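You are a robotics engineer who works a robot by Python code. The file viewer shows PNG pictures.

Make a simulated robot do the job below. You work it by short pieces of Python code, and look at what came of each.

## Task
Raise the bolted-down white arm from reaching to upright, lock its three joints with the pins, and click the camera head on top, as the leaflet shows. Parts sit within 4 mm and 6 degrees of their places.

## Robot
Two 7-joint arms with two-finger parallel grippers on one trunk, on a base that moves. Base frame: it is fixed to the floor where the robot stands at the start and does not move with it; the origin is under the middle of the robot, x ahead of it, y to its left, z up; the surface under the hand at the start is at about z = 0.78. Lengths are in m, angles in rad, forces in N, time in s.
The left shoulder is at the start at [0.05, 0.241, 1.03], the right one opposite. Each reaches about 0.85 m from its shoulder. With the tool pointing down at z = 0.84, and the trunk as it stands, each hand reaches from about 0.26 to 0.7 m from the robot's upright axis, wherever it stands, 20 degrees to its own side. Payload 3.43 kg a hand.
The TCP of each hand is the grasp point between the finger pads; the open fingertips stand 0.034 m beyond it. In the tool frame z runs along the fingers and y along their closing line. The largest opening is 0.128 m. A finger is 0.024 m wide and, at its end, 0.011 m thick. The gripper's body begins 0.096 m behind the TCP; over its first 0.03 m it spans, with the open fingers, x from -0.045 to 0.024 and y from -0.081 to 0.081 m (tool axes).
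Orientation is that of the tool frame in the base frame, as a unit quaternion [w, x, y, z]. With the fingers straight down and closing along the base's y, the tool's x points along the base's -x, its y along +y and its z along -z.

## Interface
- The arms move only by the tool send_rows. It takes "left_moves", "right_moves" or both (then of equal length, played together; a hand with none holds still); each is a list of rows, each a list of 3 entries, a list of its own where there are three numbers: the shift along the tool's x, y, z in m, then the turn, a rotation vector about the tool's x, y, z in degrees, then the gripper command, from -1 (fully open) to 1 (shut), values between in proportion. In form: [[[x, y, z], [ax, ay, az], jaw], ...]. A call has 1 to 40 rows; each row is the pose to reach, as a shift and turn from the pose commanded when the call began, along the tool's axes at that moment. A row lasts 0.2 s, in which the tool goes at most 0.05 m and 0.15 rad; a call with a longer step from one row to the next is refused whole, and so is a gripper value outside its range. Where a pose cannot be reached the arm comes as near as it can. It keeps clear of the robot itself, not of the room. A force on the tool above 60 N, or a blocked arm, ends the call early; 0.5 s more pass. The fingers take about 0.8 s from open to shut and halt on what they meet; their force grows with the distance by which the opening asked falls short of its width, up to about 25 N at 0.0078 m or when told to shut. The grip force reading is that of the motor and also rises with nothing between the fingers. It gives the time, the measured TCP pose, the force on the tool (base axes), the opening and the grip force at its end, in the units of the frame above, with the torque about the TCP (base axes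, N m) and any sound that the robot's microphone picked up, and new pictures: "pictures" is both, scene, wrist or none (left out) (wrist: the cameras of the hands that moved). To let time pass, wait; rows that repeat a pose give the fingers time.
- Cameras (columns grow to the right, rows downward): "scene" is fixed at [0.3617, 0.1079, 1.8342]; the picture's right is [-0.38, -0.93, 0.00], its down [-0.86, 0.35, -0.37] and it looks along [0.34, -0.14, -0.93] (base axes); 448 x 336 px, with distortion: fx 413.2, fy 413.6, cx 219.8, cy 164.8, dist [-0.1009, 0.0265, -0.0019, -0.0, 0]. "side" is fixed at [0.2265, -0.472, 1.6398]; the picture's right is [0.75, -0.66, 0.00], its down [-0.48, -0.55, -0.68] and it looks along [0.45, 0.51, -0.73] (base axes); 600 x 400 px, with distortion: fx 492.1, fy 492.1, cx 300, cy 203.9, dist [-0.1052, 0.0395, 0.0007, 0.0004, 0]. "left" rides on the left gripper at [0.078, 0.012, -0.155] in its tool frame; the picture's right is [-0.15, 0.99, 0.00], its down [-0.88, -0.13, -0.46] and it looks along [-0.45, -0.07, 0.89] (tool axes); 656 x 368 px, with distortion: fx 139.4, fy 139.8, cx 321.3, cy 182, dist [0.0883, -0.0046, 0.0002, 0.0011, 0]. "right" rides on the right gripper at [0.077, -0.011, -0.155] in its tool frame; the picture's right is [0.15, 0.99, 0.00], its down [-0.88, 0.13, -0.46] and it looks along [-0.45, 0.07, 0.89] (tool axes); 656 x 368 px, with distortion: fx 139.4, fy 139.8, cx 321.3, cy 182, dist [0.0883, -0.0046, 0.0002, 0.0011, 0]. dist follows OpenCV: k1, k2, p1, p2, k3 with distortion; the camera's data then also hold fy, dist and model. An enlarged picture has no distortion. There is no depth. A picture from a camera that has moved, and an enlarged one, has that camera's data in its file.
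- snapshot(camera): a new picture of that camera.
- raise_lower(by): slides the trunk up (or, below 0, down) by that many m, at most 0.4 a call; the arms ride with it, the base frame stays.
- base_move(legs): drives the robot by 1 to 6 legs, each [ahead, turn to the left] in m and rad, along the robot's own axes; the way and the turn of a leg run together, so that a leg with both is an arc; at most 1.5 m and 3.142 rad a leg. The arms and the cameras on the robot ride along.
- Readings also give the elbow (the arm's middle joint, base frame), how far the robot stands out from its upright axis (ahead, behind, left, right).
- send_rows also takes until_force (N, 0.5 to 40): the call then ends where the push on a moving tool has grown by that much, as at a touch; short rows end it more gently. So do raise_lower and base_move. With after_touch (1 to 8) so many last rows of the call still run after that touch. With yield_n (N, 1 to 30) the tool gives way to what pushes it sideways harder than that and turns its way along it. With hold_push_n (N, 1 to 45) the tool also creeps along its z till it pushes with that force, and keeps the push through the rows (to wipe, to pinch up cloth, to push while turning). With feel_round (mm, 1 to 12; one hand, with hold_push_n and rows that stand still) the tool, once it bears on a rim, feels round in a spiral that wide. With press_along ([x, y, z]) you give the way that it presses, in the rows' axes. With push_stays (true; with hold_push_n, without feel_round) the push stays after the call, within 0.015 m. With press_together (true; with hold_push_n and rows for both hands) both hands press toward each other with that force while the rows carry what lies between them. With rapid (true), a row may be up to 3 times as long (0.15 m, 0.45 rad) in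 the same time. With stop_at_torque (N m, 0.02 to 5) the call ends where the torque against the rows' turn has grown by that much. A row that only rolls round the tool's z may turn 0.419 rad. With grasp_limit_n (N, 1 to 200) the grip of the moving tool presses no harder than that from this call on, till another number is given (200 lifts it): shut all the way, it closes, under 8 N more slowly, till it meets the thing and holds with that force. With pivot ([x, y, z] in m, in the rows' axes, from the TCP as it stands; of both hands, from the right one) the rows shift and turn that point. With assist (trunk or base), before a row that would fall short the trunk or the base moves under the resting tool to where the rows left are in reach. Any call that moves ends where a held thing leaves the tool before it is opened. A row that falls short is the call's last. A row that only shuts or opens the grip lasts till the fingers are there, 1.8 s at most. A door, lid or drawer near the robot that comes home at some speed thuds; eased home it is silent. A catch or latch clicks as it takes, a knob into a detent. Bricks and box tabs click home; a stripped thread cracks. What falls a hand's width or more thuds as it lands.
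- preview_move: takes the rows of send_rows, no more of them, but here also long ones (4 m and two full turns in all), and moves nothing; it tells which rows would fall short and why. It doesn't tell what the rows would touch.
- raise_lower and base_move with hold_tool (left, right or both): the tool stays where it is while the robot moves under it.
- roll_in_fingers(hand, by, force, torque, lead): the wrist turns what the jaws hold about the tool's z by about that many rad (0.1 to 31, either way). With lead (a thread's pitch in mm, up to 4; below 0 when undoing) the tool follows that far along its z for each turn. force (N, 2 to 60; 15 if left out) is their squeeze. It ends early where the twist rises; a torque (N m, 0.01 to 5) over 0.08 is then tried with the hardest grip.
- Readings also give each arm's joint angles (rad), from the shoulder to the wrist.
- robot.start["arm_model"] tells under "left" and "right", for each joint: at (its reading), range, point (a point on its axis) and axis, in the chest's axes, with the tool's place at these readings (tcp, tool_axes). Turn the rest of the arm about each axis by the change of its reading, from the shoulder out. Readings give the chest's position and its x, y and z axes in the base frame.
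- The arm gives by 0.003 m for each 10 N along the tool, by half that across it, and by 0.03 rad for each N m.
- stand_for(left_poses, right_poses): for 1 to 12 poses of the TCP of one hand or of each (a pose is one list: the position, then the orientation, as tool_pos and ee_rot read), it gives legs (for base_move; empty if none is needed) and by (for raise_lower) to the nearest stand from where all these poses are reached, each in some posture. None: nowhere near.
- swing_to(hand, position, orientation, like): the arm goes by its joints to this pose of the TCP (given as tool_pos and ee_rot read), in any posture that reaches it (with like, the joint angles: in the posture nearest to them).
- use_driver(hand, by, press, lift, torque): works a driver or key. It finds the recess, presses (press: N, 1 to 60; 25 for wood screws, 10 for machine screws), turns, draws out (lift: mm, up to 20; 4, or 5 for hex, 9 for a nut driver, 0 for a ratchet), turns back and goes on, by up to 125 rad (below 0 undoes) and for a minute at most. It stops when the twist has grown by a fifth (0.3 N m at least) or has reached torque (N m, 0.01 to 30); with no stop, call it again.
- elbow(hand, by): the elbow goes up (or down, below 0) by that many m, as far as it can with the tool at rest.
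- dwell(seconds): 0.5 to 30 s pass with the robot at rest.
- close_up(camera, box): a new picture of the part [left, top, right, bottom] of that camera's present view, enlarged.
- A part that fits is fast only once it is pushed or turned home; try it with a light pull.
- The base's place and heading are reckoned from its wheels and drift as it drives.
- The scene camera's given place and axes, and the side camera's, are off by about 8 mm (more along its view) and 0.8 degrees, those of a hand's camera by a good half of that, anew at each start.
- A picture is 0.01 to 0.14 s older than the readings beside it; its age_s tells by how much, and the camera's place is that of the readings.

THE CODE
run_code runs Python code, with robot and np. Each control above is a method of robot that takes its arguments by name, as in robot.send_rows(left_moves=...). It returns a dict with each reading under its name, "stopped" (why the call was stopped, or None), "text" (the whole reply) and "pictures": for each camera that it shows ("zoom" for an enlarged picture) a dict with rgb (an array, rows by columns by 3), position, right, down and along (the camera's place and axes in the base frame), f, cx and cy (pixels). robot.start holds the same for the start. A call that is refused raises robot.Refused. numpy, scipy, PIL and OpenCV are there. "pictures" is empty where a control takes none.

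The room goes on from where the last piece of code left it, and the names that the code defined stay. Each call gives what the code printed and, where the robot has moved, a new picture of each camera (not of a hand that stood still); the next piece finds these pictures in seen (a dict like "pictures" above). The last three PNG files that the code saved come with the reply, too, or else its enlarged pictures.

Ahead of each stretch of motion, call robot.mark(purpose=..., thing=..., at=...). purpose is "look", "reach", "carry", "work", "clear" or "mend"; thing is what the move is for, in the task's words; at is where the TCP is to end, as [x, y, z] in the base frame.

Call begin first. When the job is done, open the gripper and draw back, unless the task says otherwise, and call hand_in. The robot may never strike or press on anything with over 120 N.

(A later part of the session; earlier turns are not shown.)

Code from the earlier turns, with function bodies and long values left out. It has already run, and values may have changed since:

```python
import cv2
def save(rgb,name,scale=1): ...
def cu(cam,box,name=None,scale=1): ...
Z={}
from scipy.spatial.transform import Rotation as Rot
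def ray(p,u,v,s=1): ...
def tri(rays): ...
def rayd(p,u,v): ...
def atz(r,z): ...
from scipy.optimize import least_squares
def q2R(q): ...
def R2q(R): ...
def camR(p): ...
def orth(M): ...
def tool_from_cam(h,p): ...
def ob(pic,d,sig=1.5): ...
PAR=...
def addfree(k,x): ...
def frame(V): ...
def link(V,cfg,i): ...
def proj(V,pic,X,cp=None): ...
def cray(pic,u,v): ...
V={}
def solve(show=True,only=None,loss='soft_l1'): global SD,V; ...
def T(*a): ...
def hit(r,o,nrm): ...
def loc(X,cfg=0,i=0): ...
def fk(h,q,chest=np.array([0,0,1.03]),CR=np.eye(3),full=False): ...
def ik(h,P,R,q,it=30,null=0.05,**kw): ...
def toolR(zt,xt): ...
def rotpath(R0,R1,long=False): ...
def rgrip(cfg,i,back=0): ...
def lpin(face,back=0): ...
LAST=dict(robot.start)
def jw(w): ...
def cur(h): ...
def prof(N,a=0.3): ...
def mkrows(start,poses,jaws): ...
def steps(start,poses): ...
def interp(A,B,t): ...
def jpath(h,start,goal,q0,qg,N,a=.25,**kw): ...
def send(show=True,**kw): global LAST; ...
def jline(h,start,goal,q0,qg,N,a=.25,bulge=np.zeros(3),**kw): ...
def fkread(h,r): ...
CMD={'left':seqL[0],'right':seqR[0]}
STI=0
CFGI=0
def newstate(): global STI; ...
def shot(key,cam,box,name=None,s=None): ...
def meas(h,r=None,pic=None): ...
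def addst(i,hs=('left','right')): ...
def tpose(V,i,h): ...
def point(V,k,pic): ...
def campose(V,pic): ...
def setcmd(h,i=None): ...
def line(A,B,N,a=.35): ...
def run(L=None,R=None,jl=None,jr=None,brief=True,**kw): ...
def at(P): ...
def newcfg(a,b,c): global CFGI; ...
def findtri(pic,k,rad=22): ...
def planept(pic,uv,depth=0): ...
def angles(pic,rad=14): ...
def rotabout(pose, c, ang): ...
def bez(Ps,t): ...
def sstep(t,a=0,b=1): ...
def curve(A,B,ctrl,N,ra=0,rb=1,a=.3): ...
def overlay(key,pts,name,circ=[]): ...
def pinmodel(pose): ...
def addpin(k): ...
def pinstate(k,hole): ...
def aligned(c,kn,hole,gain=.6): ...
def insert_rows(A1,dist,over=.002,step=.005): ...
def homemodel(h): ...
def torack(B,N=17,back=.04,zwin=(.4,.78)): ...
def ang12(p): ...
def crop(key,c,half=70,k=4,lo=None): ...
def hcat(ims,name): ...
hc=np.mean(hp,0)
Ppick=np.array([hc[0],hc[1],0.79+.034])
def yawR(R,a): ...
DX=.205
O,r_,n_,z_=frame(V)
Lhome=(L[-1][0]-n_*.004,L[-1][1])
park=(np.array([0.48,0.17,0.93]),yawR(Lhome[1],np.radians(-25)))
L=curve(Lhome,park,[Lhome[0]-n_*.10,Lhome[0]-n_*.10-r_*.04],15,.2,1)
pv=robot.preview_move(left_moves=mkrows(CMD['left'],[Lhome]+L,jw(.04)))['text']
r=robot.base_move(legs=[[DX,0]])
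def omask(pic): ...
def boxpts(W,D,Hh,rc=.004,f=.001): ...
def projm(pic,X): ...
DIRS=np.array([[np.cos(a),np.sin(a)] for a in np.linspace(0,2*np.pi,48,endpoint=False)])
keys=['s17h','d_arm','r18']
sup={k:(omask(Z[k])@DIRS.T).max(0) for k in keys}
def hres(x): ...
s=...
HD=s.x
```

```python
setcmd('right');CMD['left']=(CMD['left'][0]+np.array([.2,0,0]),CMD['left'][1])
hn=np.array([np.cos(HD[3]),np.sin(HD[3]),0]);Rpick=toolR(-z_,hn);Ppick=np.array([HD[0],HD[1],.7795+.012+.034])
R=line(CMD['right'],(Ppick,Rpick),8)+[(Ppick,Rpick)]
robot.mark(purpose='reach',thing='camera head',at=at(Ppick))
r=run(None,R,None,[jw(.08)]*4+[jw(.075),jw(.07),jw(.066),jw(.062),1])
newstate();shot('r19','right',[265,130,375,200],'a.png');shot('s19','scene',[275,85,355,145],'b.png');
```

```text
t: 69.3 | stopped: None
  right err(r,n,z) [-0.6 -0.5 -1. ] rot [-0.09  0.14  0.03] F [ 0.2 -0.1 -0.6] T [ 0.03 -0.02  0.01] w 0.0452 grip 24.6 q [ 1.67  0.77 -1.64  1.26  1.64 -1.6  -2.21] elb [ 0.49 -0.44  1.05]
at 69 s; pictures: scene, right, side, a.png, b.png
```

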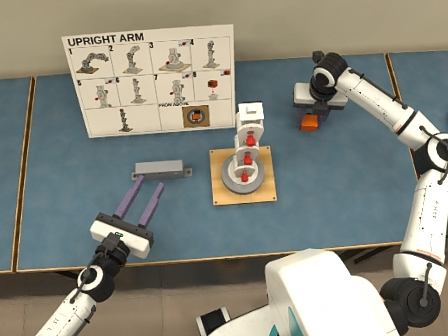

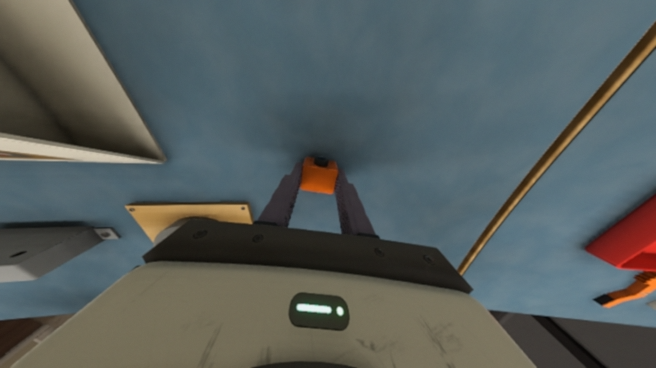

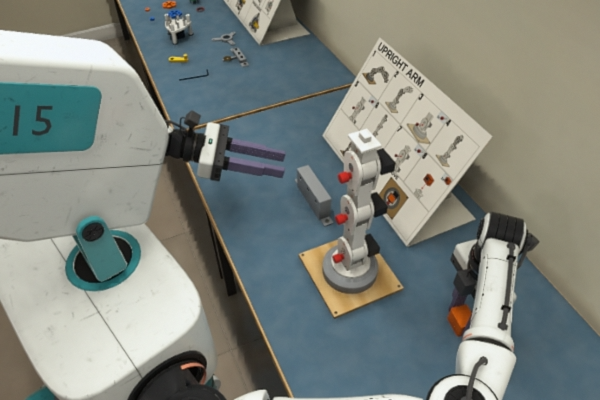

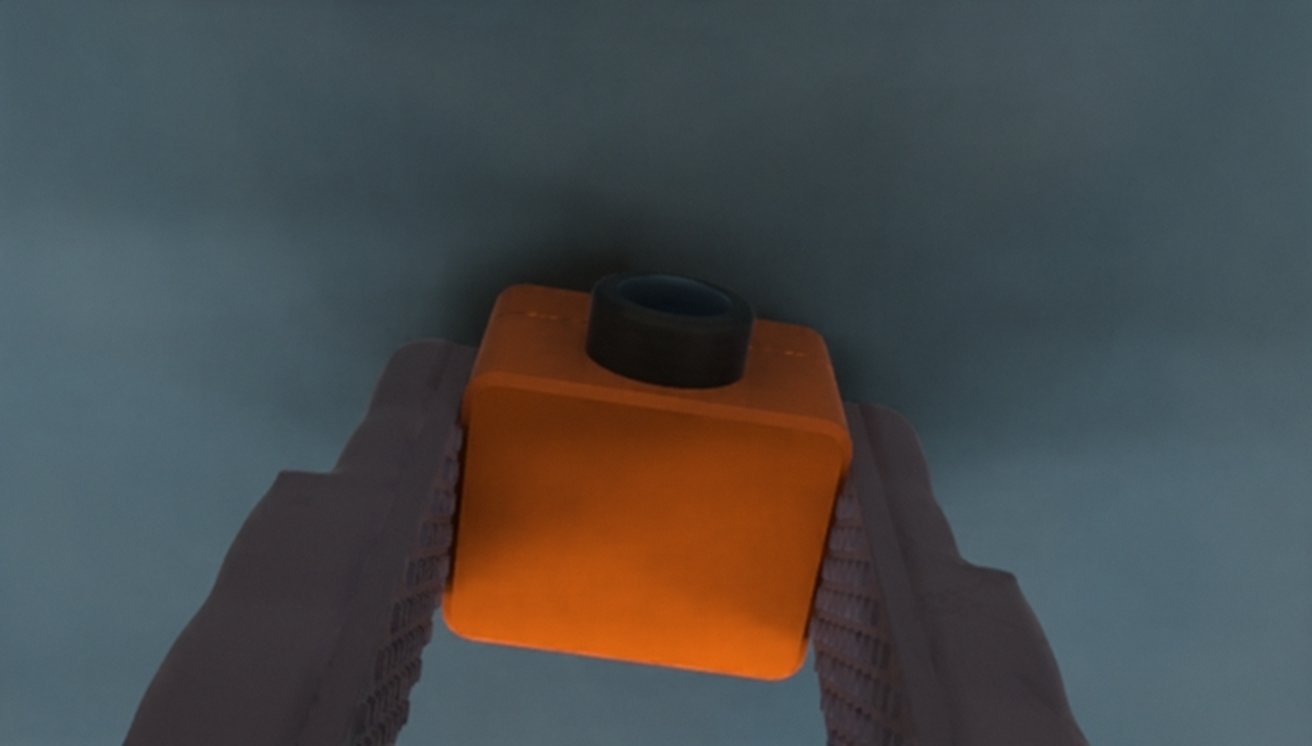

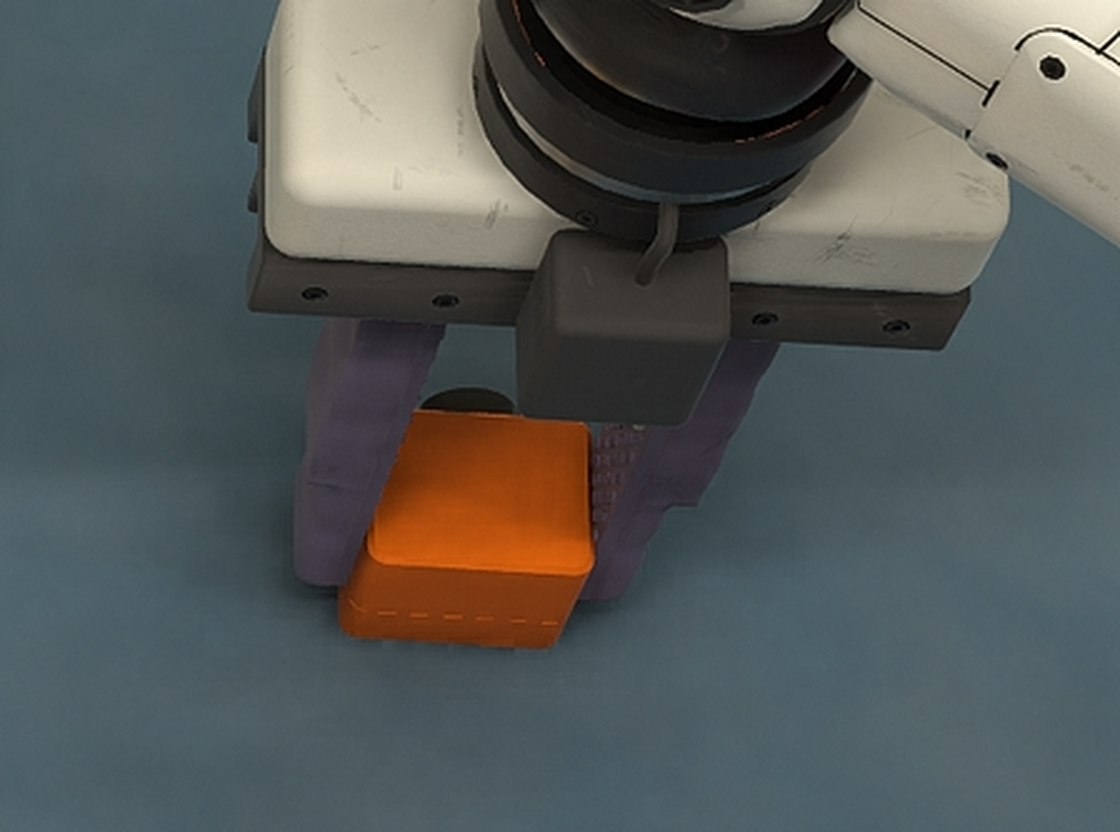

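```python
o,s_,n,u=link(V,CFGI,3);top=o+u*.052+n*.0201;Rplace=toolR(-u,-n_);Pplace=top+u*.046
robot.mark(purpose='carry',thing='camera head, to the top of the white arm',at=at(Pplace))
z0=LAST['right_tool_pos'][2]
r=robot.raise_lower(by=0.195);LAST.update(r);print(r['text'])
dz=.195
for h in CMD: CMD[h]=(CMD[h][0]+z_*dz,CMD[h][1])
A=CMD['right'];pre=Pplace+u*.021
da=np.arctan2(-n_[1],-n_[0])-HD[3]-2*np.pi;Ry=yawR(A[1],da);dr=rotpath(Ry,Rplace)
N=26;R=[]
for t in prof(N,.2):
    P=bez([A[0],A[0]+z_*.12,(A[0]*.55+pre*.45)*[1,1,0]+z_*(pre[2]+.02),pre+z_*.016+r_*.01,pre],t)
    R.append((P,yawR(A[1],da*t)@Rot.from_rotvec(dr*t).as_matrix()))
for p in R[::2]+R[-1:]: print((loc(p[0]-z_*.046)-loc(top)).round(0))
print(steps(A,R),robot.preview_move(right_moves=mkrows(A,R+[(Pplace,Rplace),(Pplace+z_*.045,Rplace)],1))['text'])
```

```text
t: 72.3
left_tool_pos: [0.684, 0.169, 1.1232]
left_ee_rot: [0.213, 0.745, -0.282, 0.566]
left_force: [0.0, -1.2, 0.1]
left_torque: [-0.03, 0.0, 0.0]
left_width: 0.0406
left_finger_force: 0.0
left_joint angles: [2.068, 1.395, -2.253, 2.349, 0.298, -0.22, -1.897]
left_elbow: [0.3266, 0.5447, 1.2448]
right_tool_pos: [0.7633, -0.3177, 1.0201]
right_ee_rot: [0.001, 0.976, -0.216, 0.001]
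right_force: [-0.7, 0.1, -0.3]
right_torque: [-0.02, -0.01, 0.05]
right_width: 0.0452
right_finger_force: 24.8
right_joint angles: [1.689, 0.764, -1.67, 1.265, 1.655, -1.583, -2.21]
right_elbow: [0.4904, -0.4398, 1.2491]
trunk travel left (down, up): [-0.396, 0.005]
robot x, y, heading: [0.2029, 0.0017, -0.002]
stands out: [0.656, 0.28, 0.61, 0.504]
chest position: [0.206, 0.0005, 1.2256]
chest axes: [[1.0, -0.0009, -0.0001], [0.0009, 1.0, 0.0], [0.0001, 0.0, 1.0]]
[ 206.  138. -167.]
[ 204.  137. -143.]
[ 195.  131. -106.]
[180. 121. -71.]
[159. 107. -41.]
[135.  90. -16.]
[108.  71.   3.]
[81. 53. 17.]
[56. 35. 25.]
[33. 20. 28.]
[14.  8. 28.]
[ 3.  1. 24.]
[-1.  0. 21.]
[-1.  0. 21.]
(np.float64(0.02006872496256321), np.float64(0.13486474385786723)) every row is in reach
at 72 s; pictures: scene, right, left, side
```

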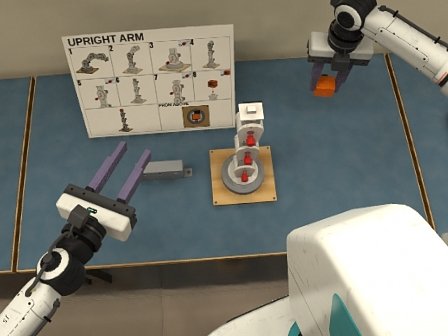

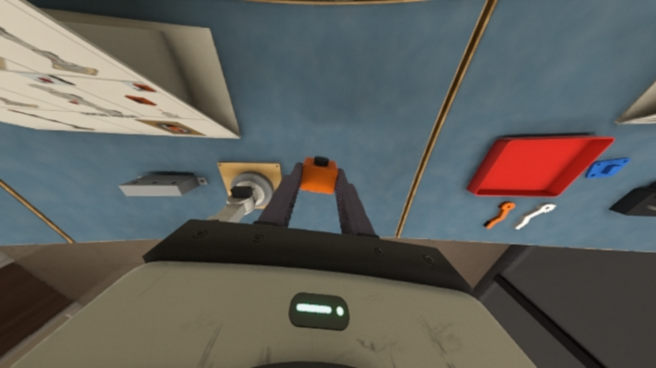

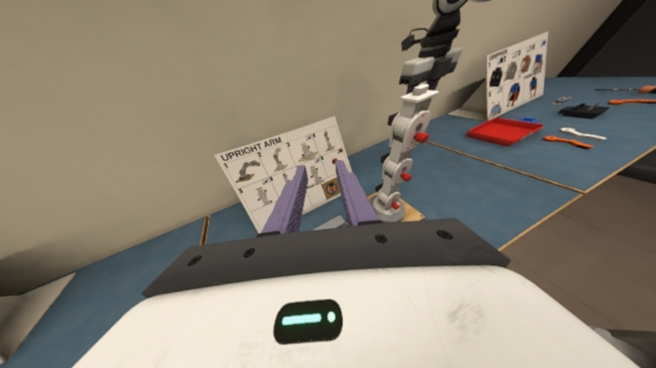

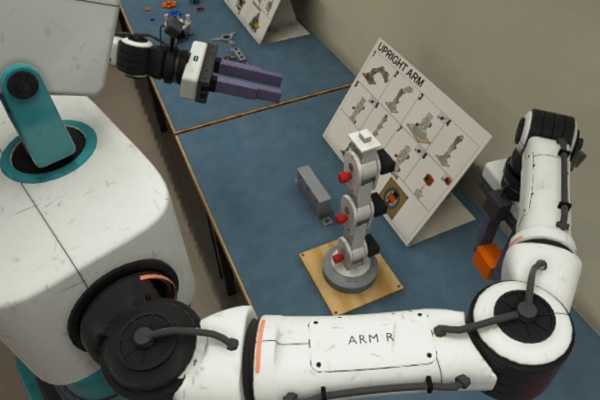

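```python
r=run(None,R)
newstate()
for h in('left','right'):
    for j in range(3): PAR[f'Z{STI}{h}p{j}']=(0,.003 if j<2 else .0007);PAR[f'Z{STI}{h}_r{j}']=(0,.003)
shot('r20','right',[265,135,375,225],'a.png');shot('s20','scene',[213,85,288,150],'b.png');shot('l20','left',[375,35,485,160],'c.png');shot('d20','side',[320,90,420,190]);
```

```text
t: 77.9 | stopped: None
  right err(r,n,z) [-0.9 -0.6 -0.2] rot [ 0.19 -0.02  0.14] F [ 0.1  0.3 -1.2] T [ 0.03 -0.03  0.01] w 0.0452 grip 25.2 q [ 2.13  0.28 -1.72  1.25  2.08 -1.76  1.26] elb [ 0.51 -0.31  1.38]
at 78 s; pictures: scene, right, side, a.png, b.png, c.png
```

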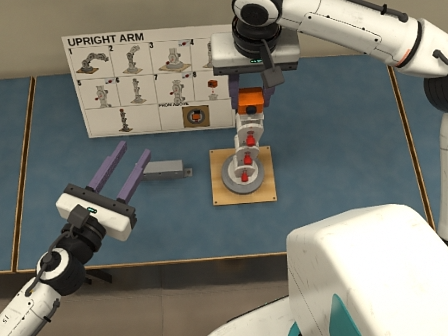

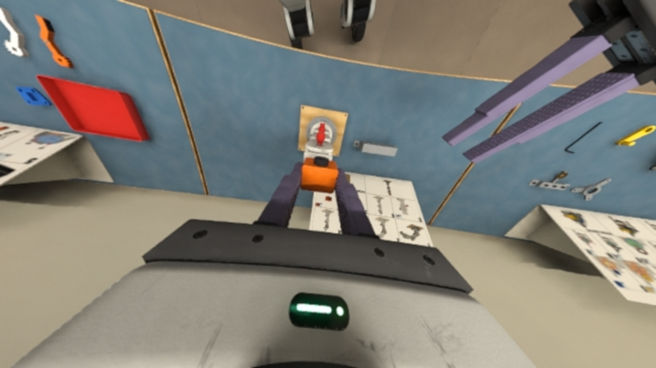

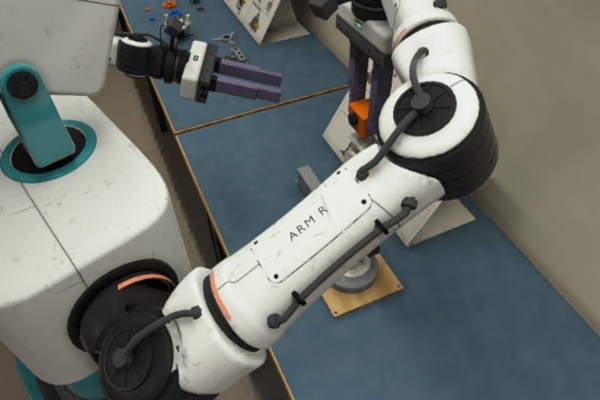

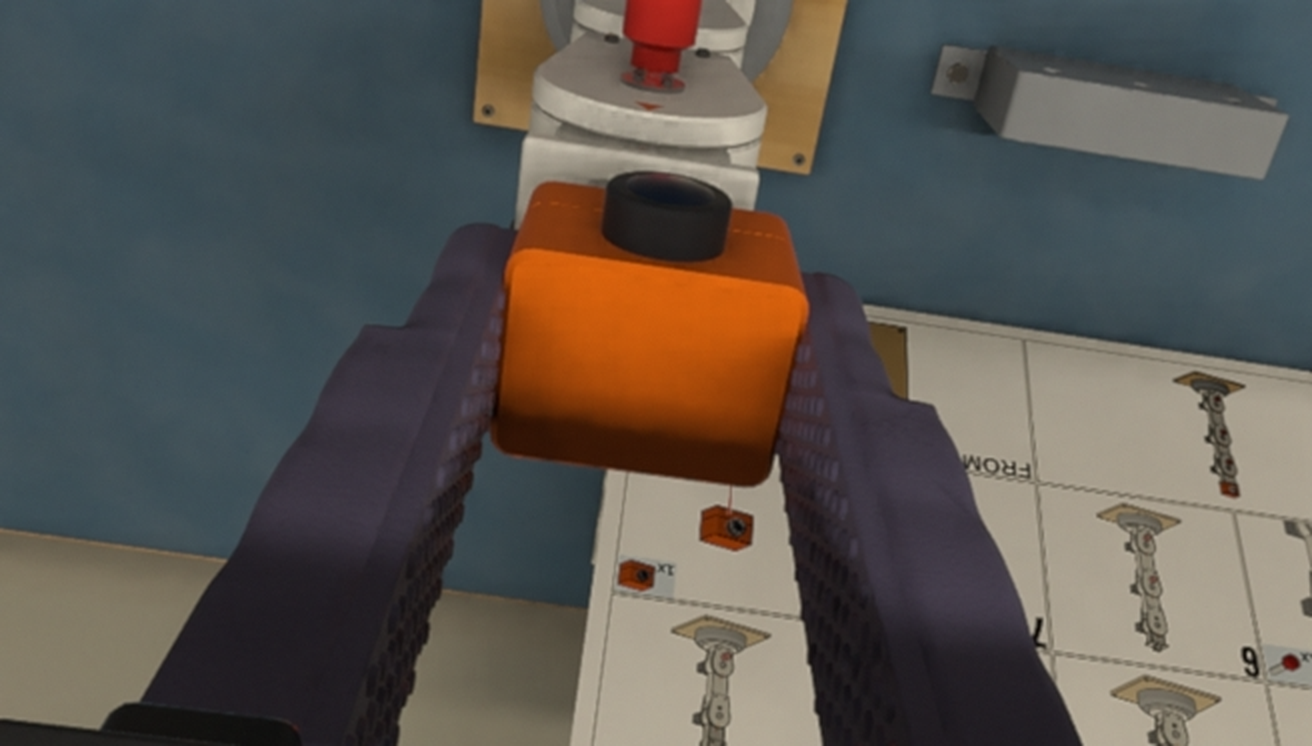

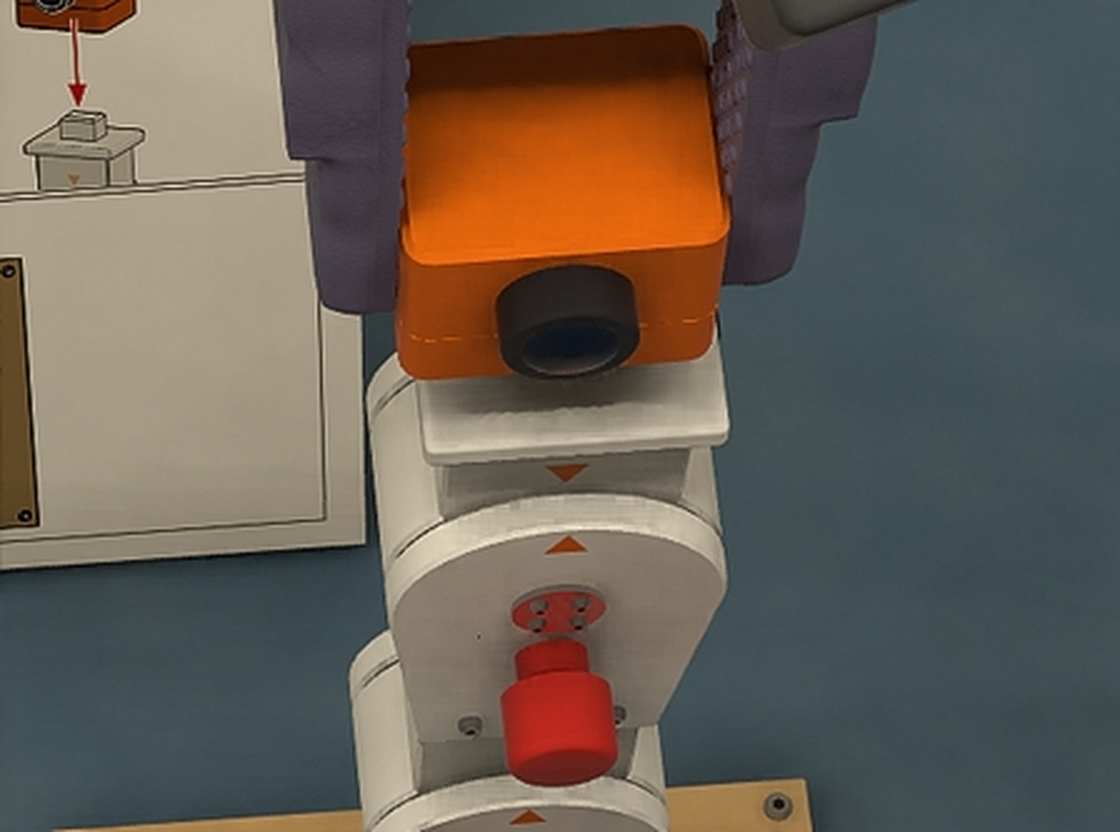

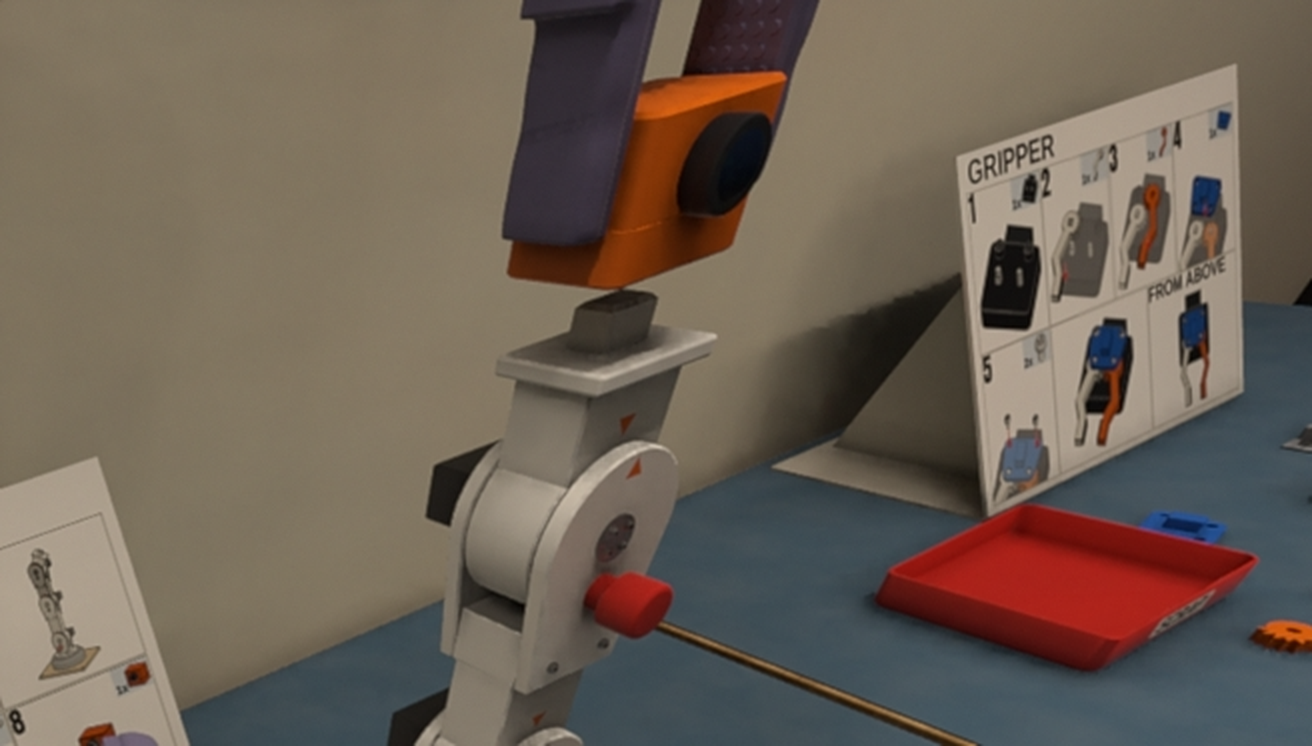

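```python
shot('l20b','left',[345,130,455,240],'c.png')
ob('r20',{'scr_br':(488,109),'scr_bl':(799,159),'rack_bolt':(958,72),'tri3':findtri('r20','tri3'),'cs3r':(612,38),'cs3l':(703,53)},1.5)
ob('s20',{'tri3':findtri('s20','tri3'),'tri3b':findtri('s20','tri3b'),'tri2':findtri('s20','tri2'),'scr_br':(778,805),'cs3l':(470,727),('tip','right',1,1):(393,311,3)},1.5)
ob('l20',{'tri3':findtri('l20','tri3'),'tri3b':findtri('l20','tri3b'),'tri2b':findtri('l20','tri2b'),'hub3':(616,539),'cs3l':(553,667),'cs3r':(604,644)},1.2)
ob('l20b',{k:findtri('l20b',k,8) for k in('tri1','tri1b','tri2') if findtri('l20b',k,8)},1.5)
solve(only=(f'Z{STI}','th1_6','th2_6','th3_6'))
O,r_,n_,z_=frame(V);o,s_,n,u=link(V,CFGI,3);top=o+u*.052+n*.0201
keys=['r20','s20','l20'];sup={k:(omask(Z[k])@DIRS.T).max(0) for k in keys}
ang=np.degrees(np.arctan2(DIRS[:,1],DIRS[:,0]))%360
ok={'r20':np.ones(48,bool),'s20':(ang<175)|(ang>272),'l20':(ang<178)|(ang>275)}
BP=boxpts(.046,.0358,.036,.004)
def hpose(x): return top+r_*x[0]+n_*x[1]+z_*x[2],Rot.from_rotvec(r_*x[3]+n_*x[4]+z_*x[5]).as_matrix()@np.stack([n_,-s_,u],1)
def hres(x):
    P,R=hpose(x);X=BP@R.T+P
    return np.concatenate([((projm(Z[k],X)@DIRS.T).max(0)-sup[k])[ok[k]] for k in keys]+[x[3:]/.004])
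s=least_squares(hres,[0,0,.021,0,0,0],x_scale=[.001]*3+[.02]*3,loss='soft_l1');hx=s.x;print(hx[:3]*1000,np.degrees(hx[3:]),np.sqrt((s.fun**2).mean()))
p,Rt,w=tpose(V,STI,'right');print('from tool',loc(p+Rt[:,2]*.046)-loc(top),np.degrees(rotpath(toolR(-u,-n_),orth(Rt))))
P,Rh=hpose(hx)
st=[top+u*h+s_*a+n_*b for h in(0,.0095) for a in(-.009,.009) for b in(-.006,.006)]+[top+s_*a+n_*b for a in(-.023,.023) for b in(-.018,.018)]
overlay('l20',st+[P+Rh@np.array([a,b,h]) for a in(-.018,.018) for b in(-.023,.023) for h in(0,.036)],'a.png')
```

```text
rms 0.6594290601796505
  out ('s20', 'tri3') [-12.3626   0.0957]
  out ('s20', 'tri3b') [-12.8526   0.8397]
  out ('s20', 'tri2') [-3.9827 -0.5871]
  out ('s20', 'cs3l') [-7.3171 -0.1327]
  out ('s20', ('tip', 'right', 1, 1)) [-8.0202 -0.74  ]
th1_6 -0.16±0.10°; th2_6 -0.57±0.18°; th3_6 0.14±0.36°; Z20leftp0 0.5±0.8; Z20left_r0 -0.03±0.16°; Z20leftp1 0.8±1.2; Z20left_r1 -0.08±0.14°; Z20leftp2 -0.1±0.5; Z20left_r2 -0.13±0.12°; Z20rightp0 0.7±0.5; Z20right_r0 0.11±0.10°; Z20rightp1 2.5±0.5; Z20right_r1 -0.04±0.09°; Z20rightp2 0.0±0.6; Z20right_r2 0.02±0.14°
[-2.8197 -0.7044 23.8455] [ 3.3499 -0.8614 -0.3609] 202.38608606697298
from tool [-3.82   -0.3847 21.2874] [0.3999 0.0052 0.1502]
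at 78 s; pictures: c.png, a.png
```

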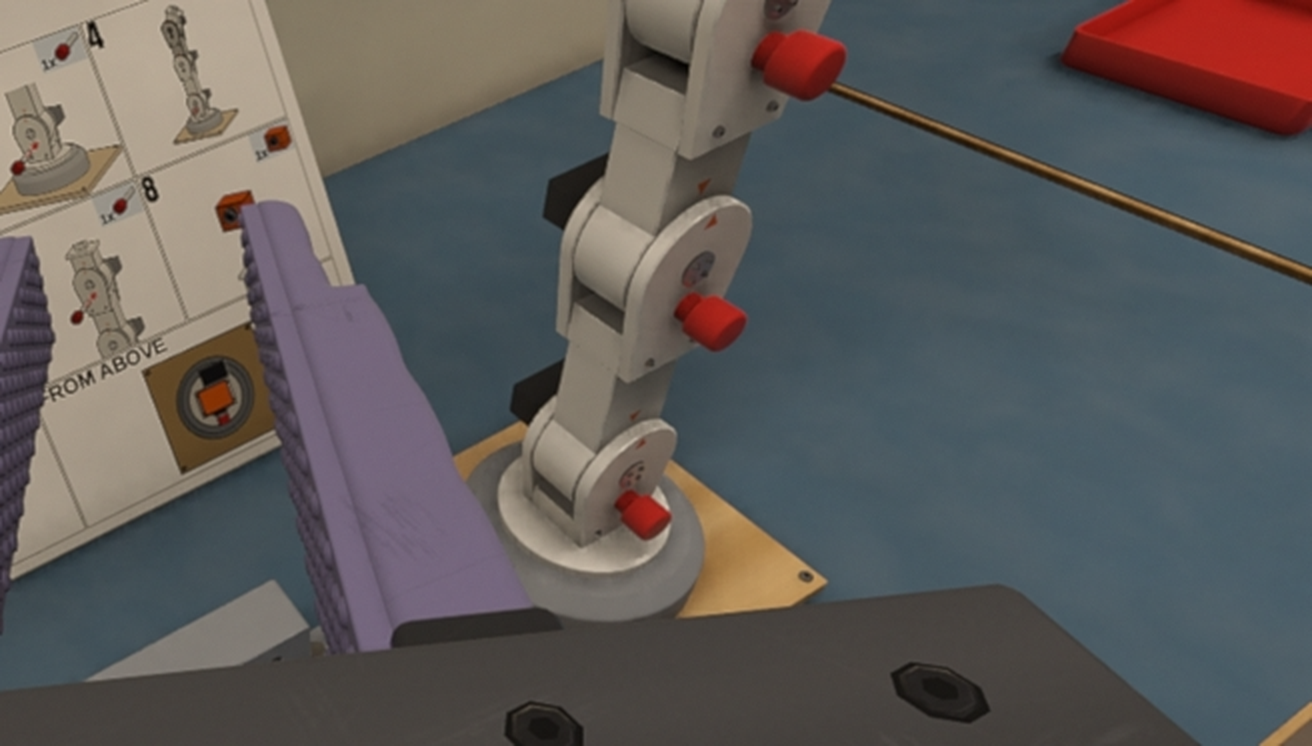

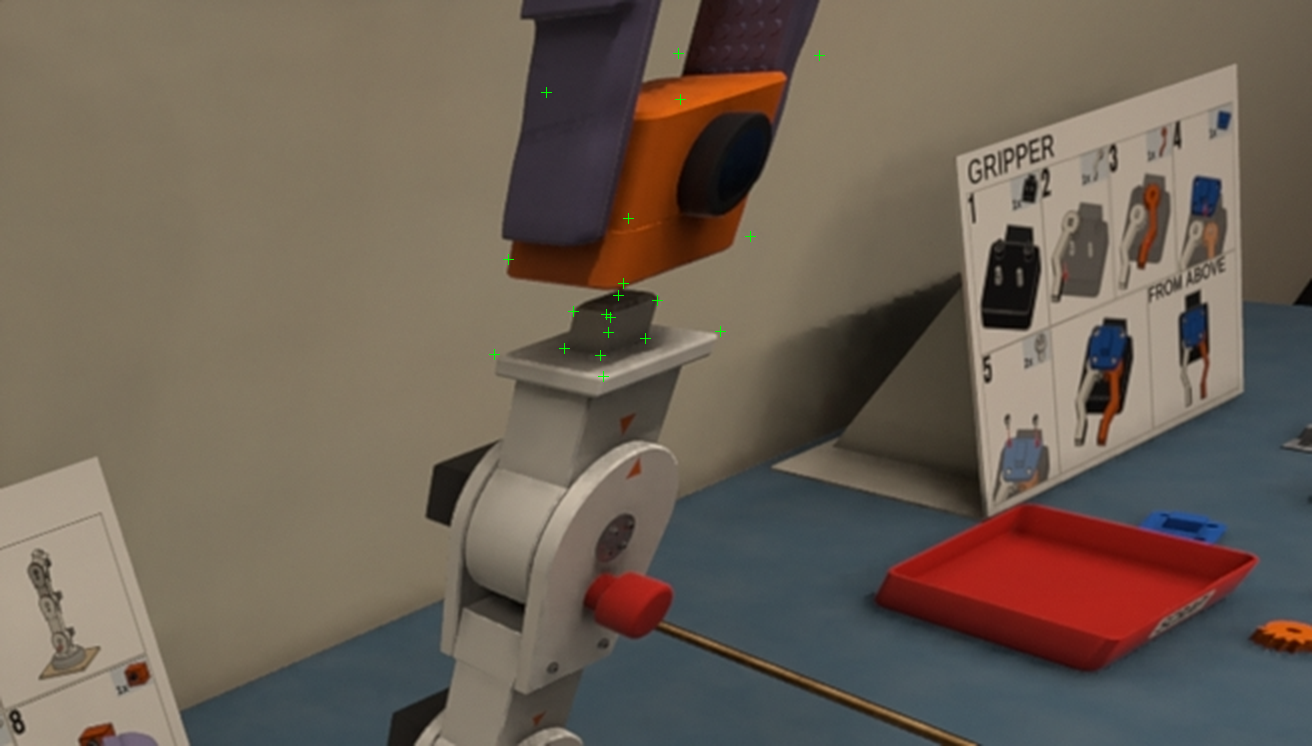

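```python
newcfg(0,0,0)
for k in('r20','s20','l20','l20b','d20'): Z[k]['cfg']=CFGI
ob('l20b',{'scr_fr':(806,576)},1.5)
solve(only=(f'Z{STI}','th1_7','th2_7','th3_7'))
def omask(pic,X):
    im=np.asarray(pic['rgb']).astype(np.float32);k=4;big=cv2.resize(im,None,fx=k,fy=k,interpolation=cv2.INTER_CUBIC)
    d=big[...,0]-big[...,1];mx=cv2.dilate(d,np.ones((17,17)));m=((d>.5*mx)&(d>22)&(big[...,1]>big[...,2]-8)).astype(np.uint8)
    n,lab,st,ce=cv2.connectedComponentsWithStats(m);c=proj(V,pic,X)/pic['s']*k
    i=1+np.argmax(st[1:,4]*(np.linalg.norm(ce[1:]-c,axis=1)<200));cs,_=cv2.findContours((lab==i).astype(np.uint8),cv2.RETR_EXTERNAL,cv2.CHAIN_APPROX_NONE)
    return (cs[0][:,0,:]+.5)/k*pic['s']-.5
O,r_,n_,z_=frame(V);o,s_,n,u=link(V,CFGI,3);top=o+u*.052+n*.0201
sup={k:(omask(Z[k],top+z_*.04)@DIRS.T).max(0) for k in keys}
s=least_squares(hres,[0,0,.021,0,0,0],x_scale=[.001]*3+[.02]*3,loss='soft_l1');hx=s.x;print(hx[:3]*1000,np.degrees(hx[3:]),np.sqrt((s.fun**2).mean()),np.median(np.abs(s.fun)))
p,Rt,w=tpose(V,STI,'right');print('from tool',loc(p+Rt[:,2]*.046)-loc(top),np.degrees(rotpath(toolR(-u,-n_),orth(Rt))))
P,Rh=hpose(hx)
st=[top+u*h+s_*a+n_*b for h in(0,.0095) for a in(-.009,.009) for b in(-.006,.006)]+[top+s_*a+n_*b for a in(-.023,.023) for b in(-.018,.018)]
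hb=[P+Rh@np.array([a,b,h]) for a in(-.018,.018) for b in(-.023,.023) for h in(0,.036)]
overlay('l20',st+hb,'a.png');overlay('s20',st+hb,'b.png');overlay('r20',st+hb,'c.png')
```

```text
rms 0.40040750408760345
Z20leftp0 -0.5±0.8; Z20left_r0 0.01±0.16°; Z20leftp1 0.7±1.2; Z20left_r1 0.05±0.13°; Z20leftp2 0.5±0.5; Z20left_r2 0.01±0.11°; Z20rightp0 0.4±0.5; Z20right_r0 -0.00±0.09°; Z20rightp1 1.2±0.4; Z20right_r1 -0.05±0.09°; Z20rightp2 -0.1±0.6; Z20right_r2 -0.05±0.14°; th1_7 0.10±0.10°; th2_7 -0.22±0.20°; th3_7 -0.09±0.49°
[-4.4906  0.0989 20.9411] [-0.0839 -0.696   0.0257] 3.1836017971622477 0.5262734152060773
from tool [-4.6107 -0.3714 21.2382] [ 0.6744 -0.006   0.0815]
at 78 s; pictures: a.png, b.png, c.png
```

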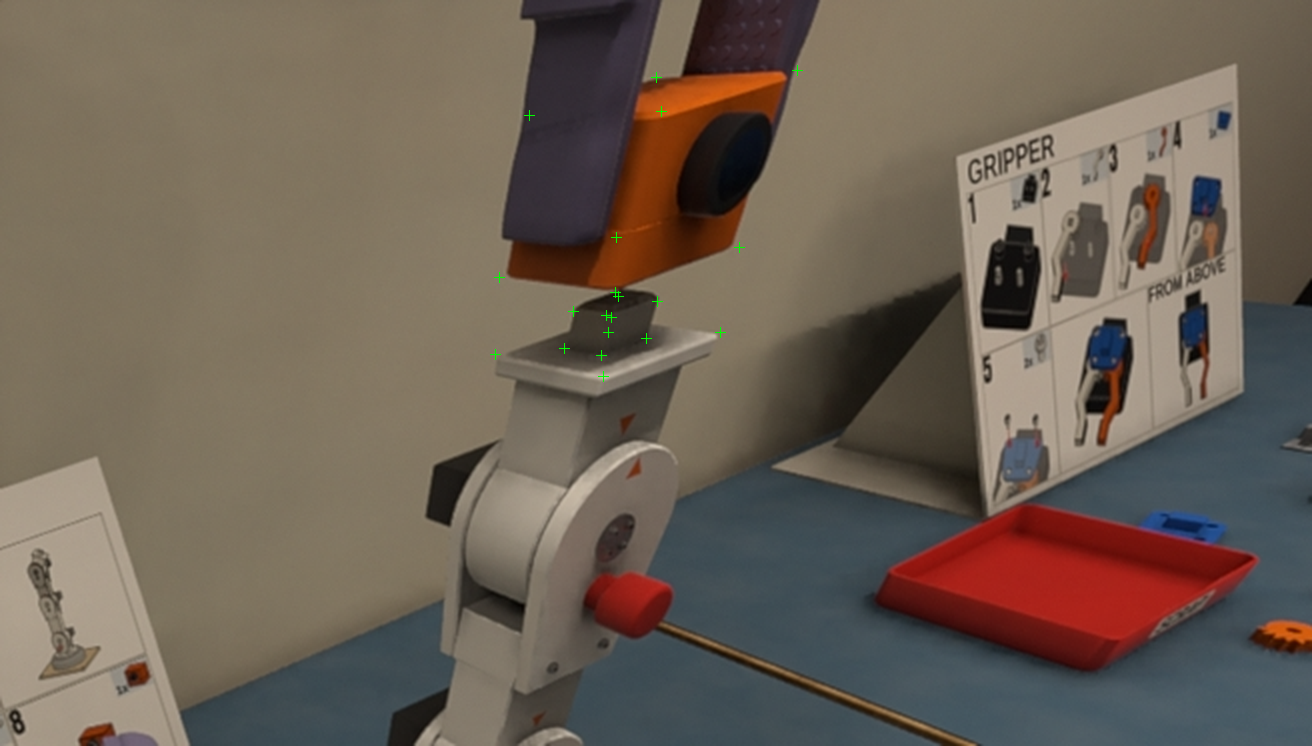

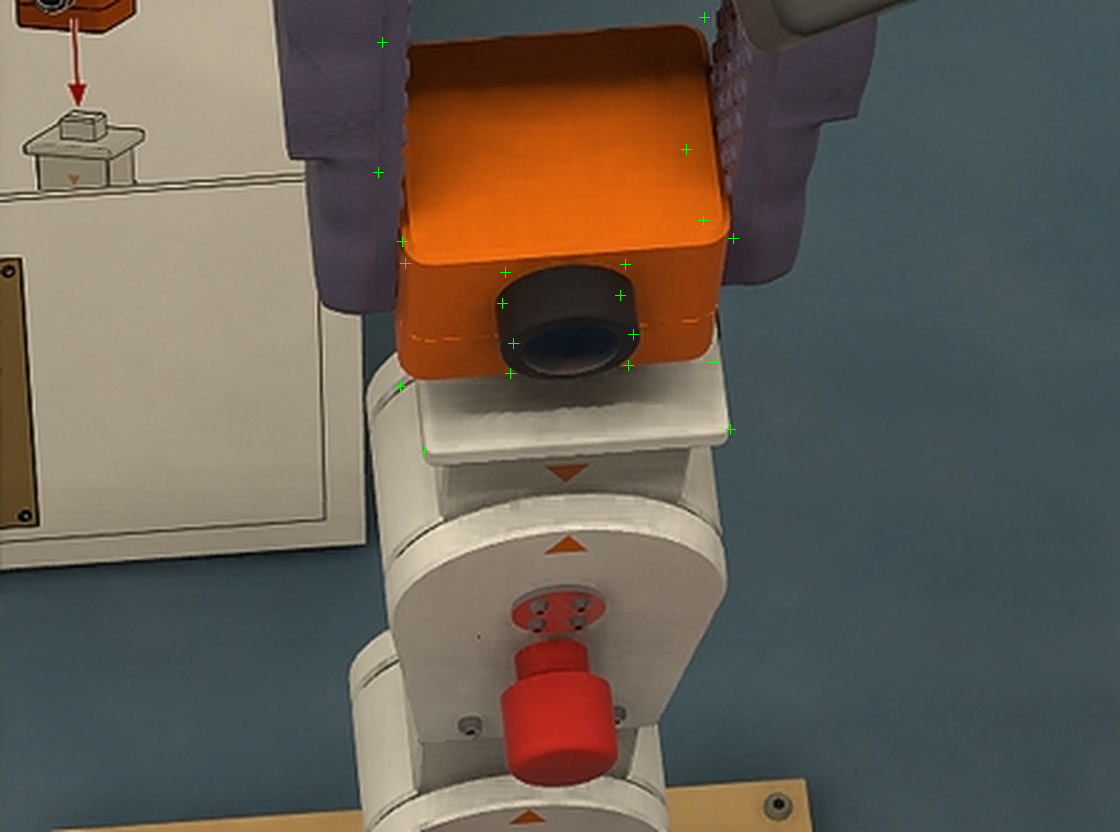

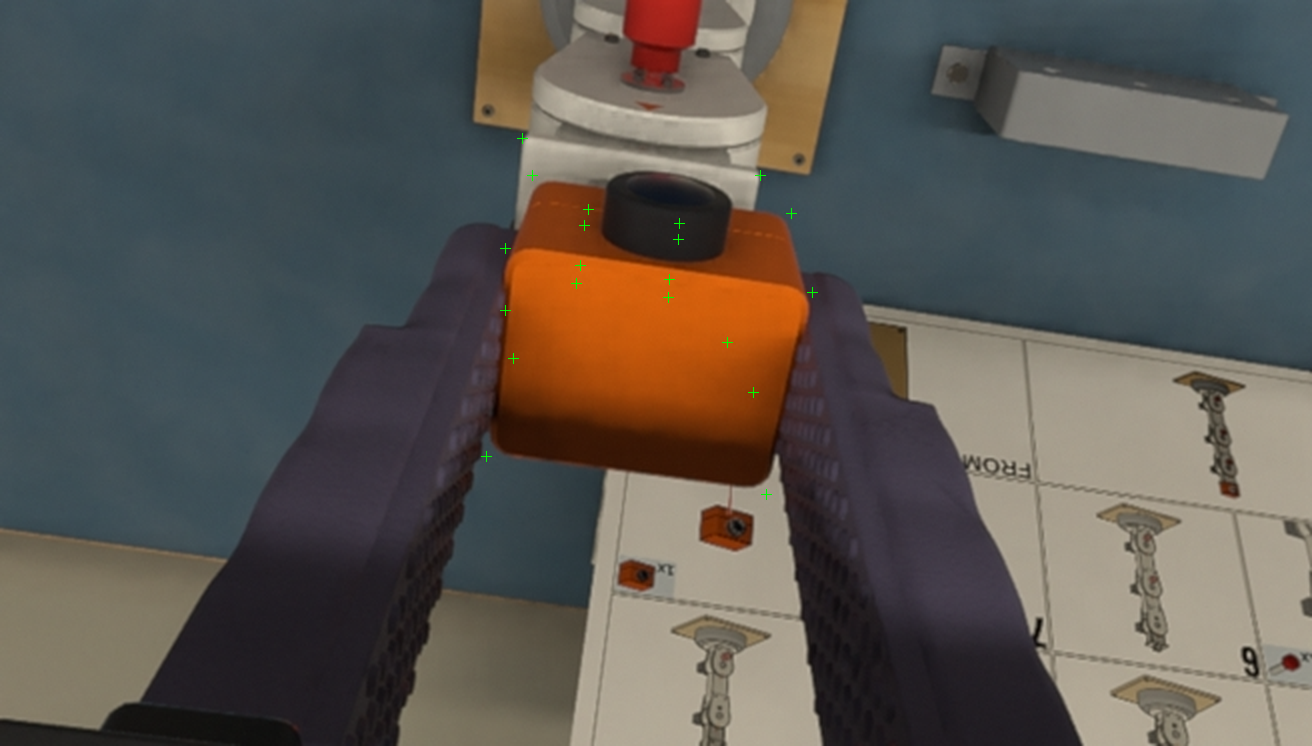

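```python
A=CMD['right'];Q=Rot.from_rotvec(-(r_*hx[3]+n_*hx[4]+z_*hx[5])).as_matrix()
A1=(P+Q@(A[0]-P)-r_*hx[0]+n_*0.0,Q@A[1]);Rhome=(A1[0]-z_*hx[2],A1[1])
R=[(interp(A,A1,t)[0]-z_*d,interp(A,A1,t)[1]) for t,d in[(.5,.001),(.9,.003),(1,.006),(1,.009),(1,.012),(1,.015),(1,.018),(1,.021),(1,.023)]]
robot.mark(purpose='work',thing='camera head: click it onto the stud',at=at(Rhome[0]))
r=run(None,R,until_force=15)
newstate();shot('l21','left',[375,35,485,160],'a.png');shot('r21','right',[265,125,375,205],'b.png');
```

```text
t: 80.0 | stopped: None
  right err(r,n,z) [-1.6 -1.5  4.6] rot [ 0.14 -0.29 -0.  ] F [0.3 0.9 9.8] T [ 0.05 -0.08 -0.01] w 0.0452 grip 25.0 q [ 2.11  0.33 -1.73  1.33  2.05 -1.72  1.29] elb [ 0.51 -0.32  1.38]
at 80 s; pictures: scene, right, side, a.png, b.png
```

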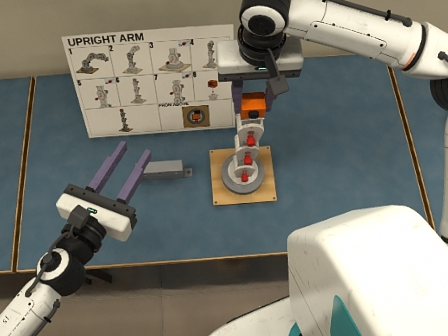

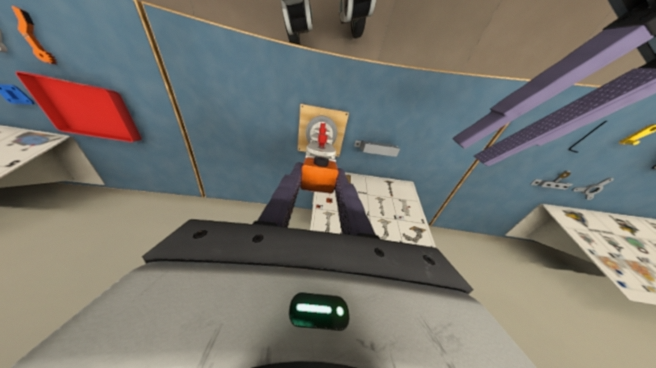

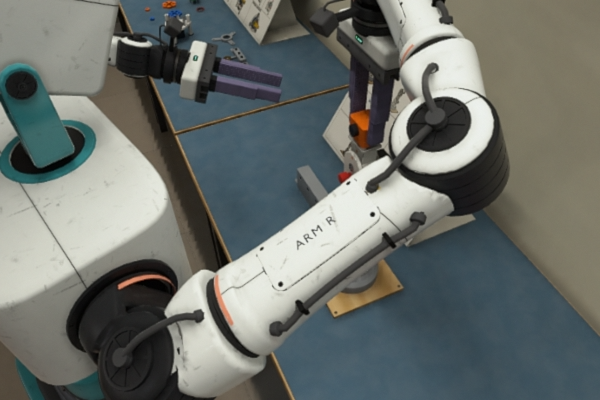

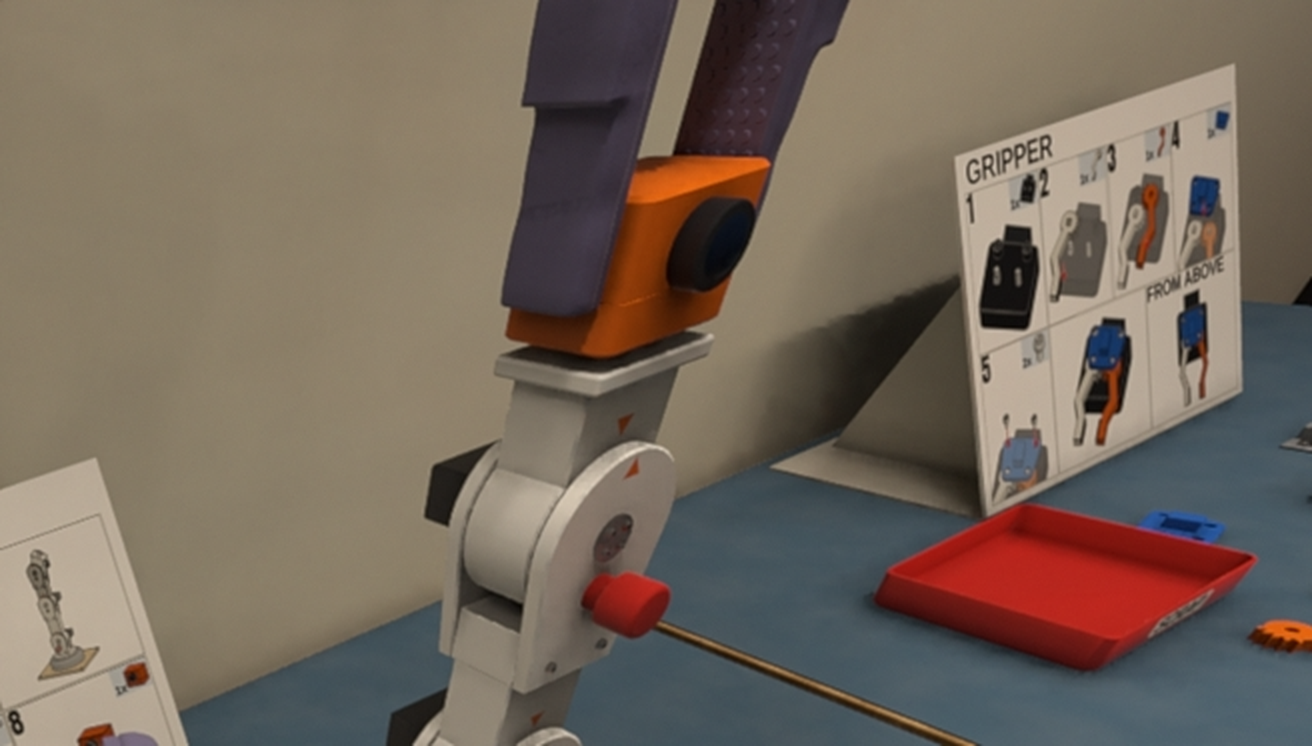

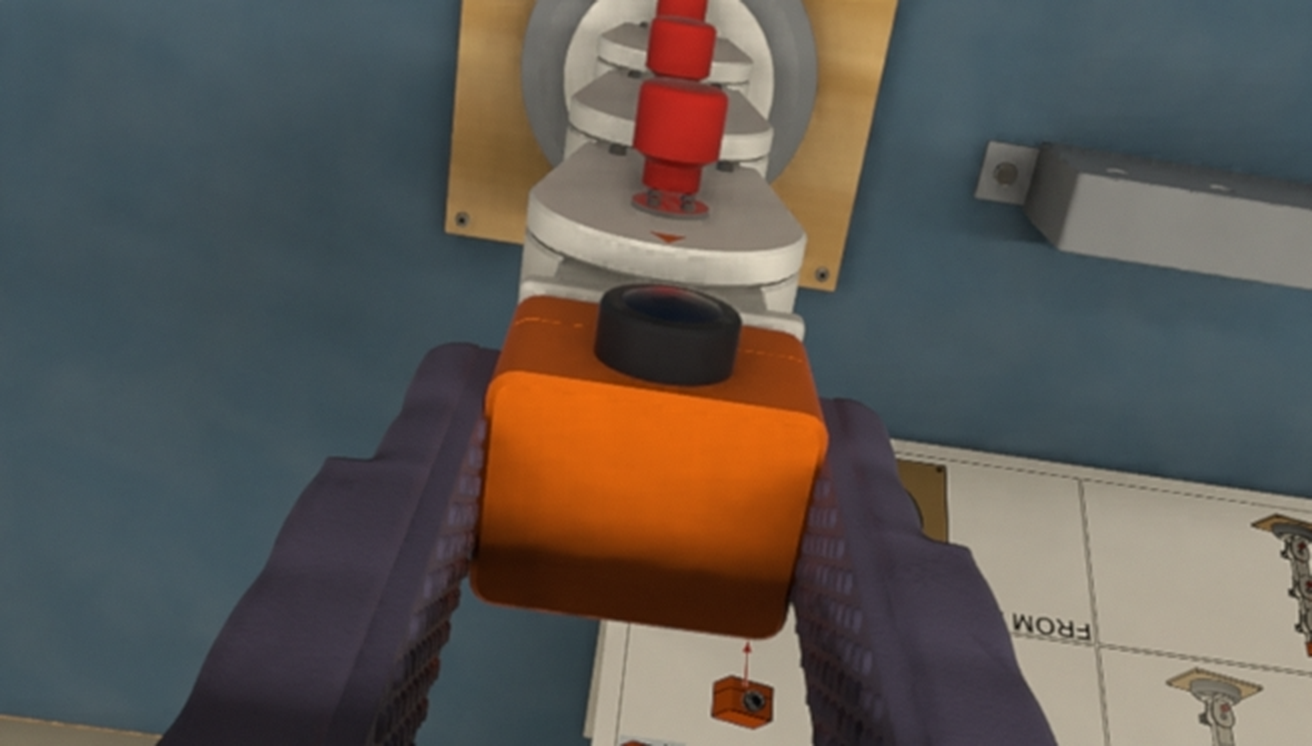

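```python
R=[(Rhome[0]-z_*d,Rhome[1]) for d in(.004,.006,.008,.009)]
r=run(None,R,until_force=25)
newstate();shot('l22','left',[375,35,485,160],'a.png');shot('r22','right',[265,125,375,205],'b.png');
```

```text
t: 81.1 | heard: snap | stopped: None
  right err(r,n,z) [-1.9  0.1  7.8] rot [ 0.02 -0.27 -0.  ] F [ 0.9  3.  18. ] T [-0.07 -0.08  0.02] w 0.0452 grip 25.3 q [ 2.1   0.33 -1.72  1.34  2.05 -1.71  1.29] elb [ 0.52 -0.32  1.38]
at 81 s; pictures: scene, right, side, a.png, b.png
```

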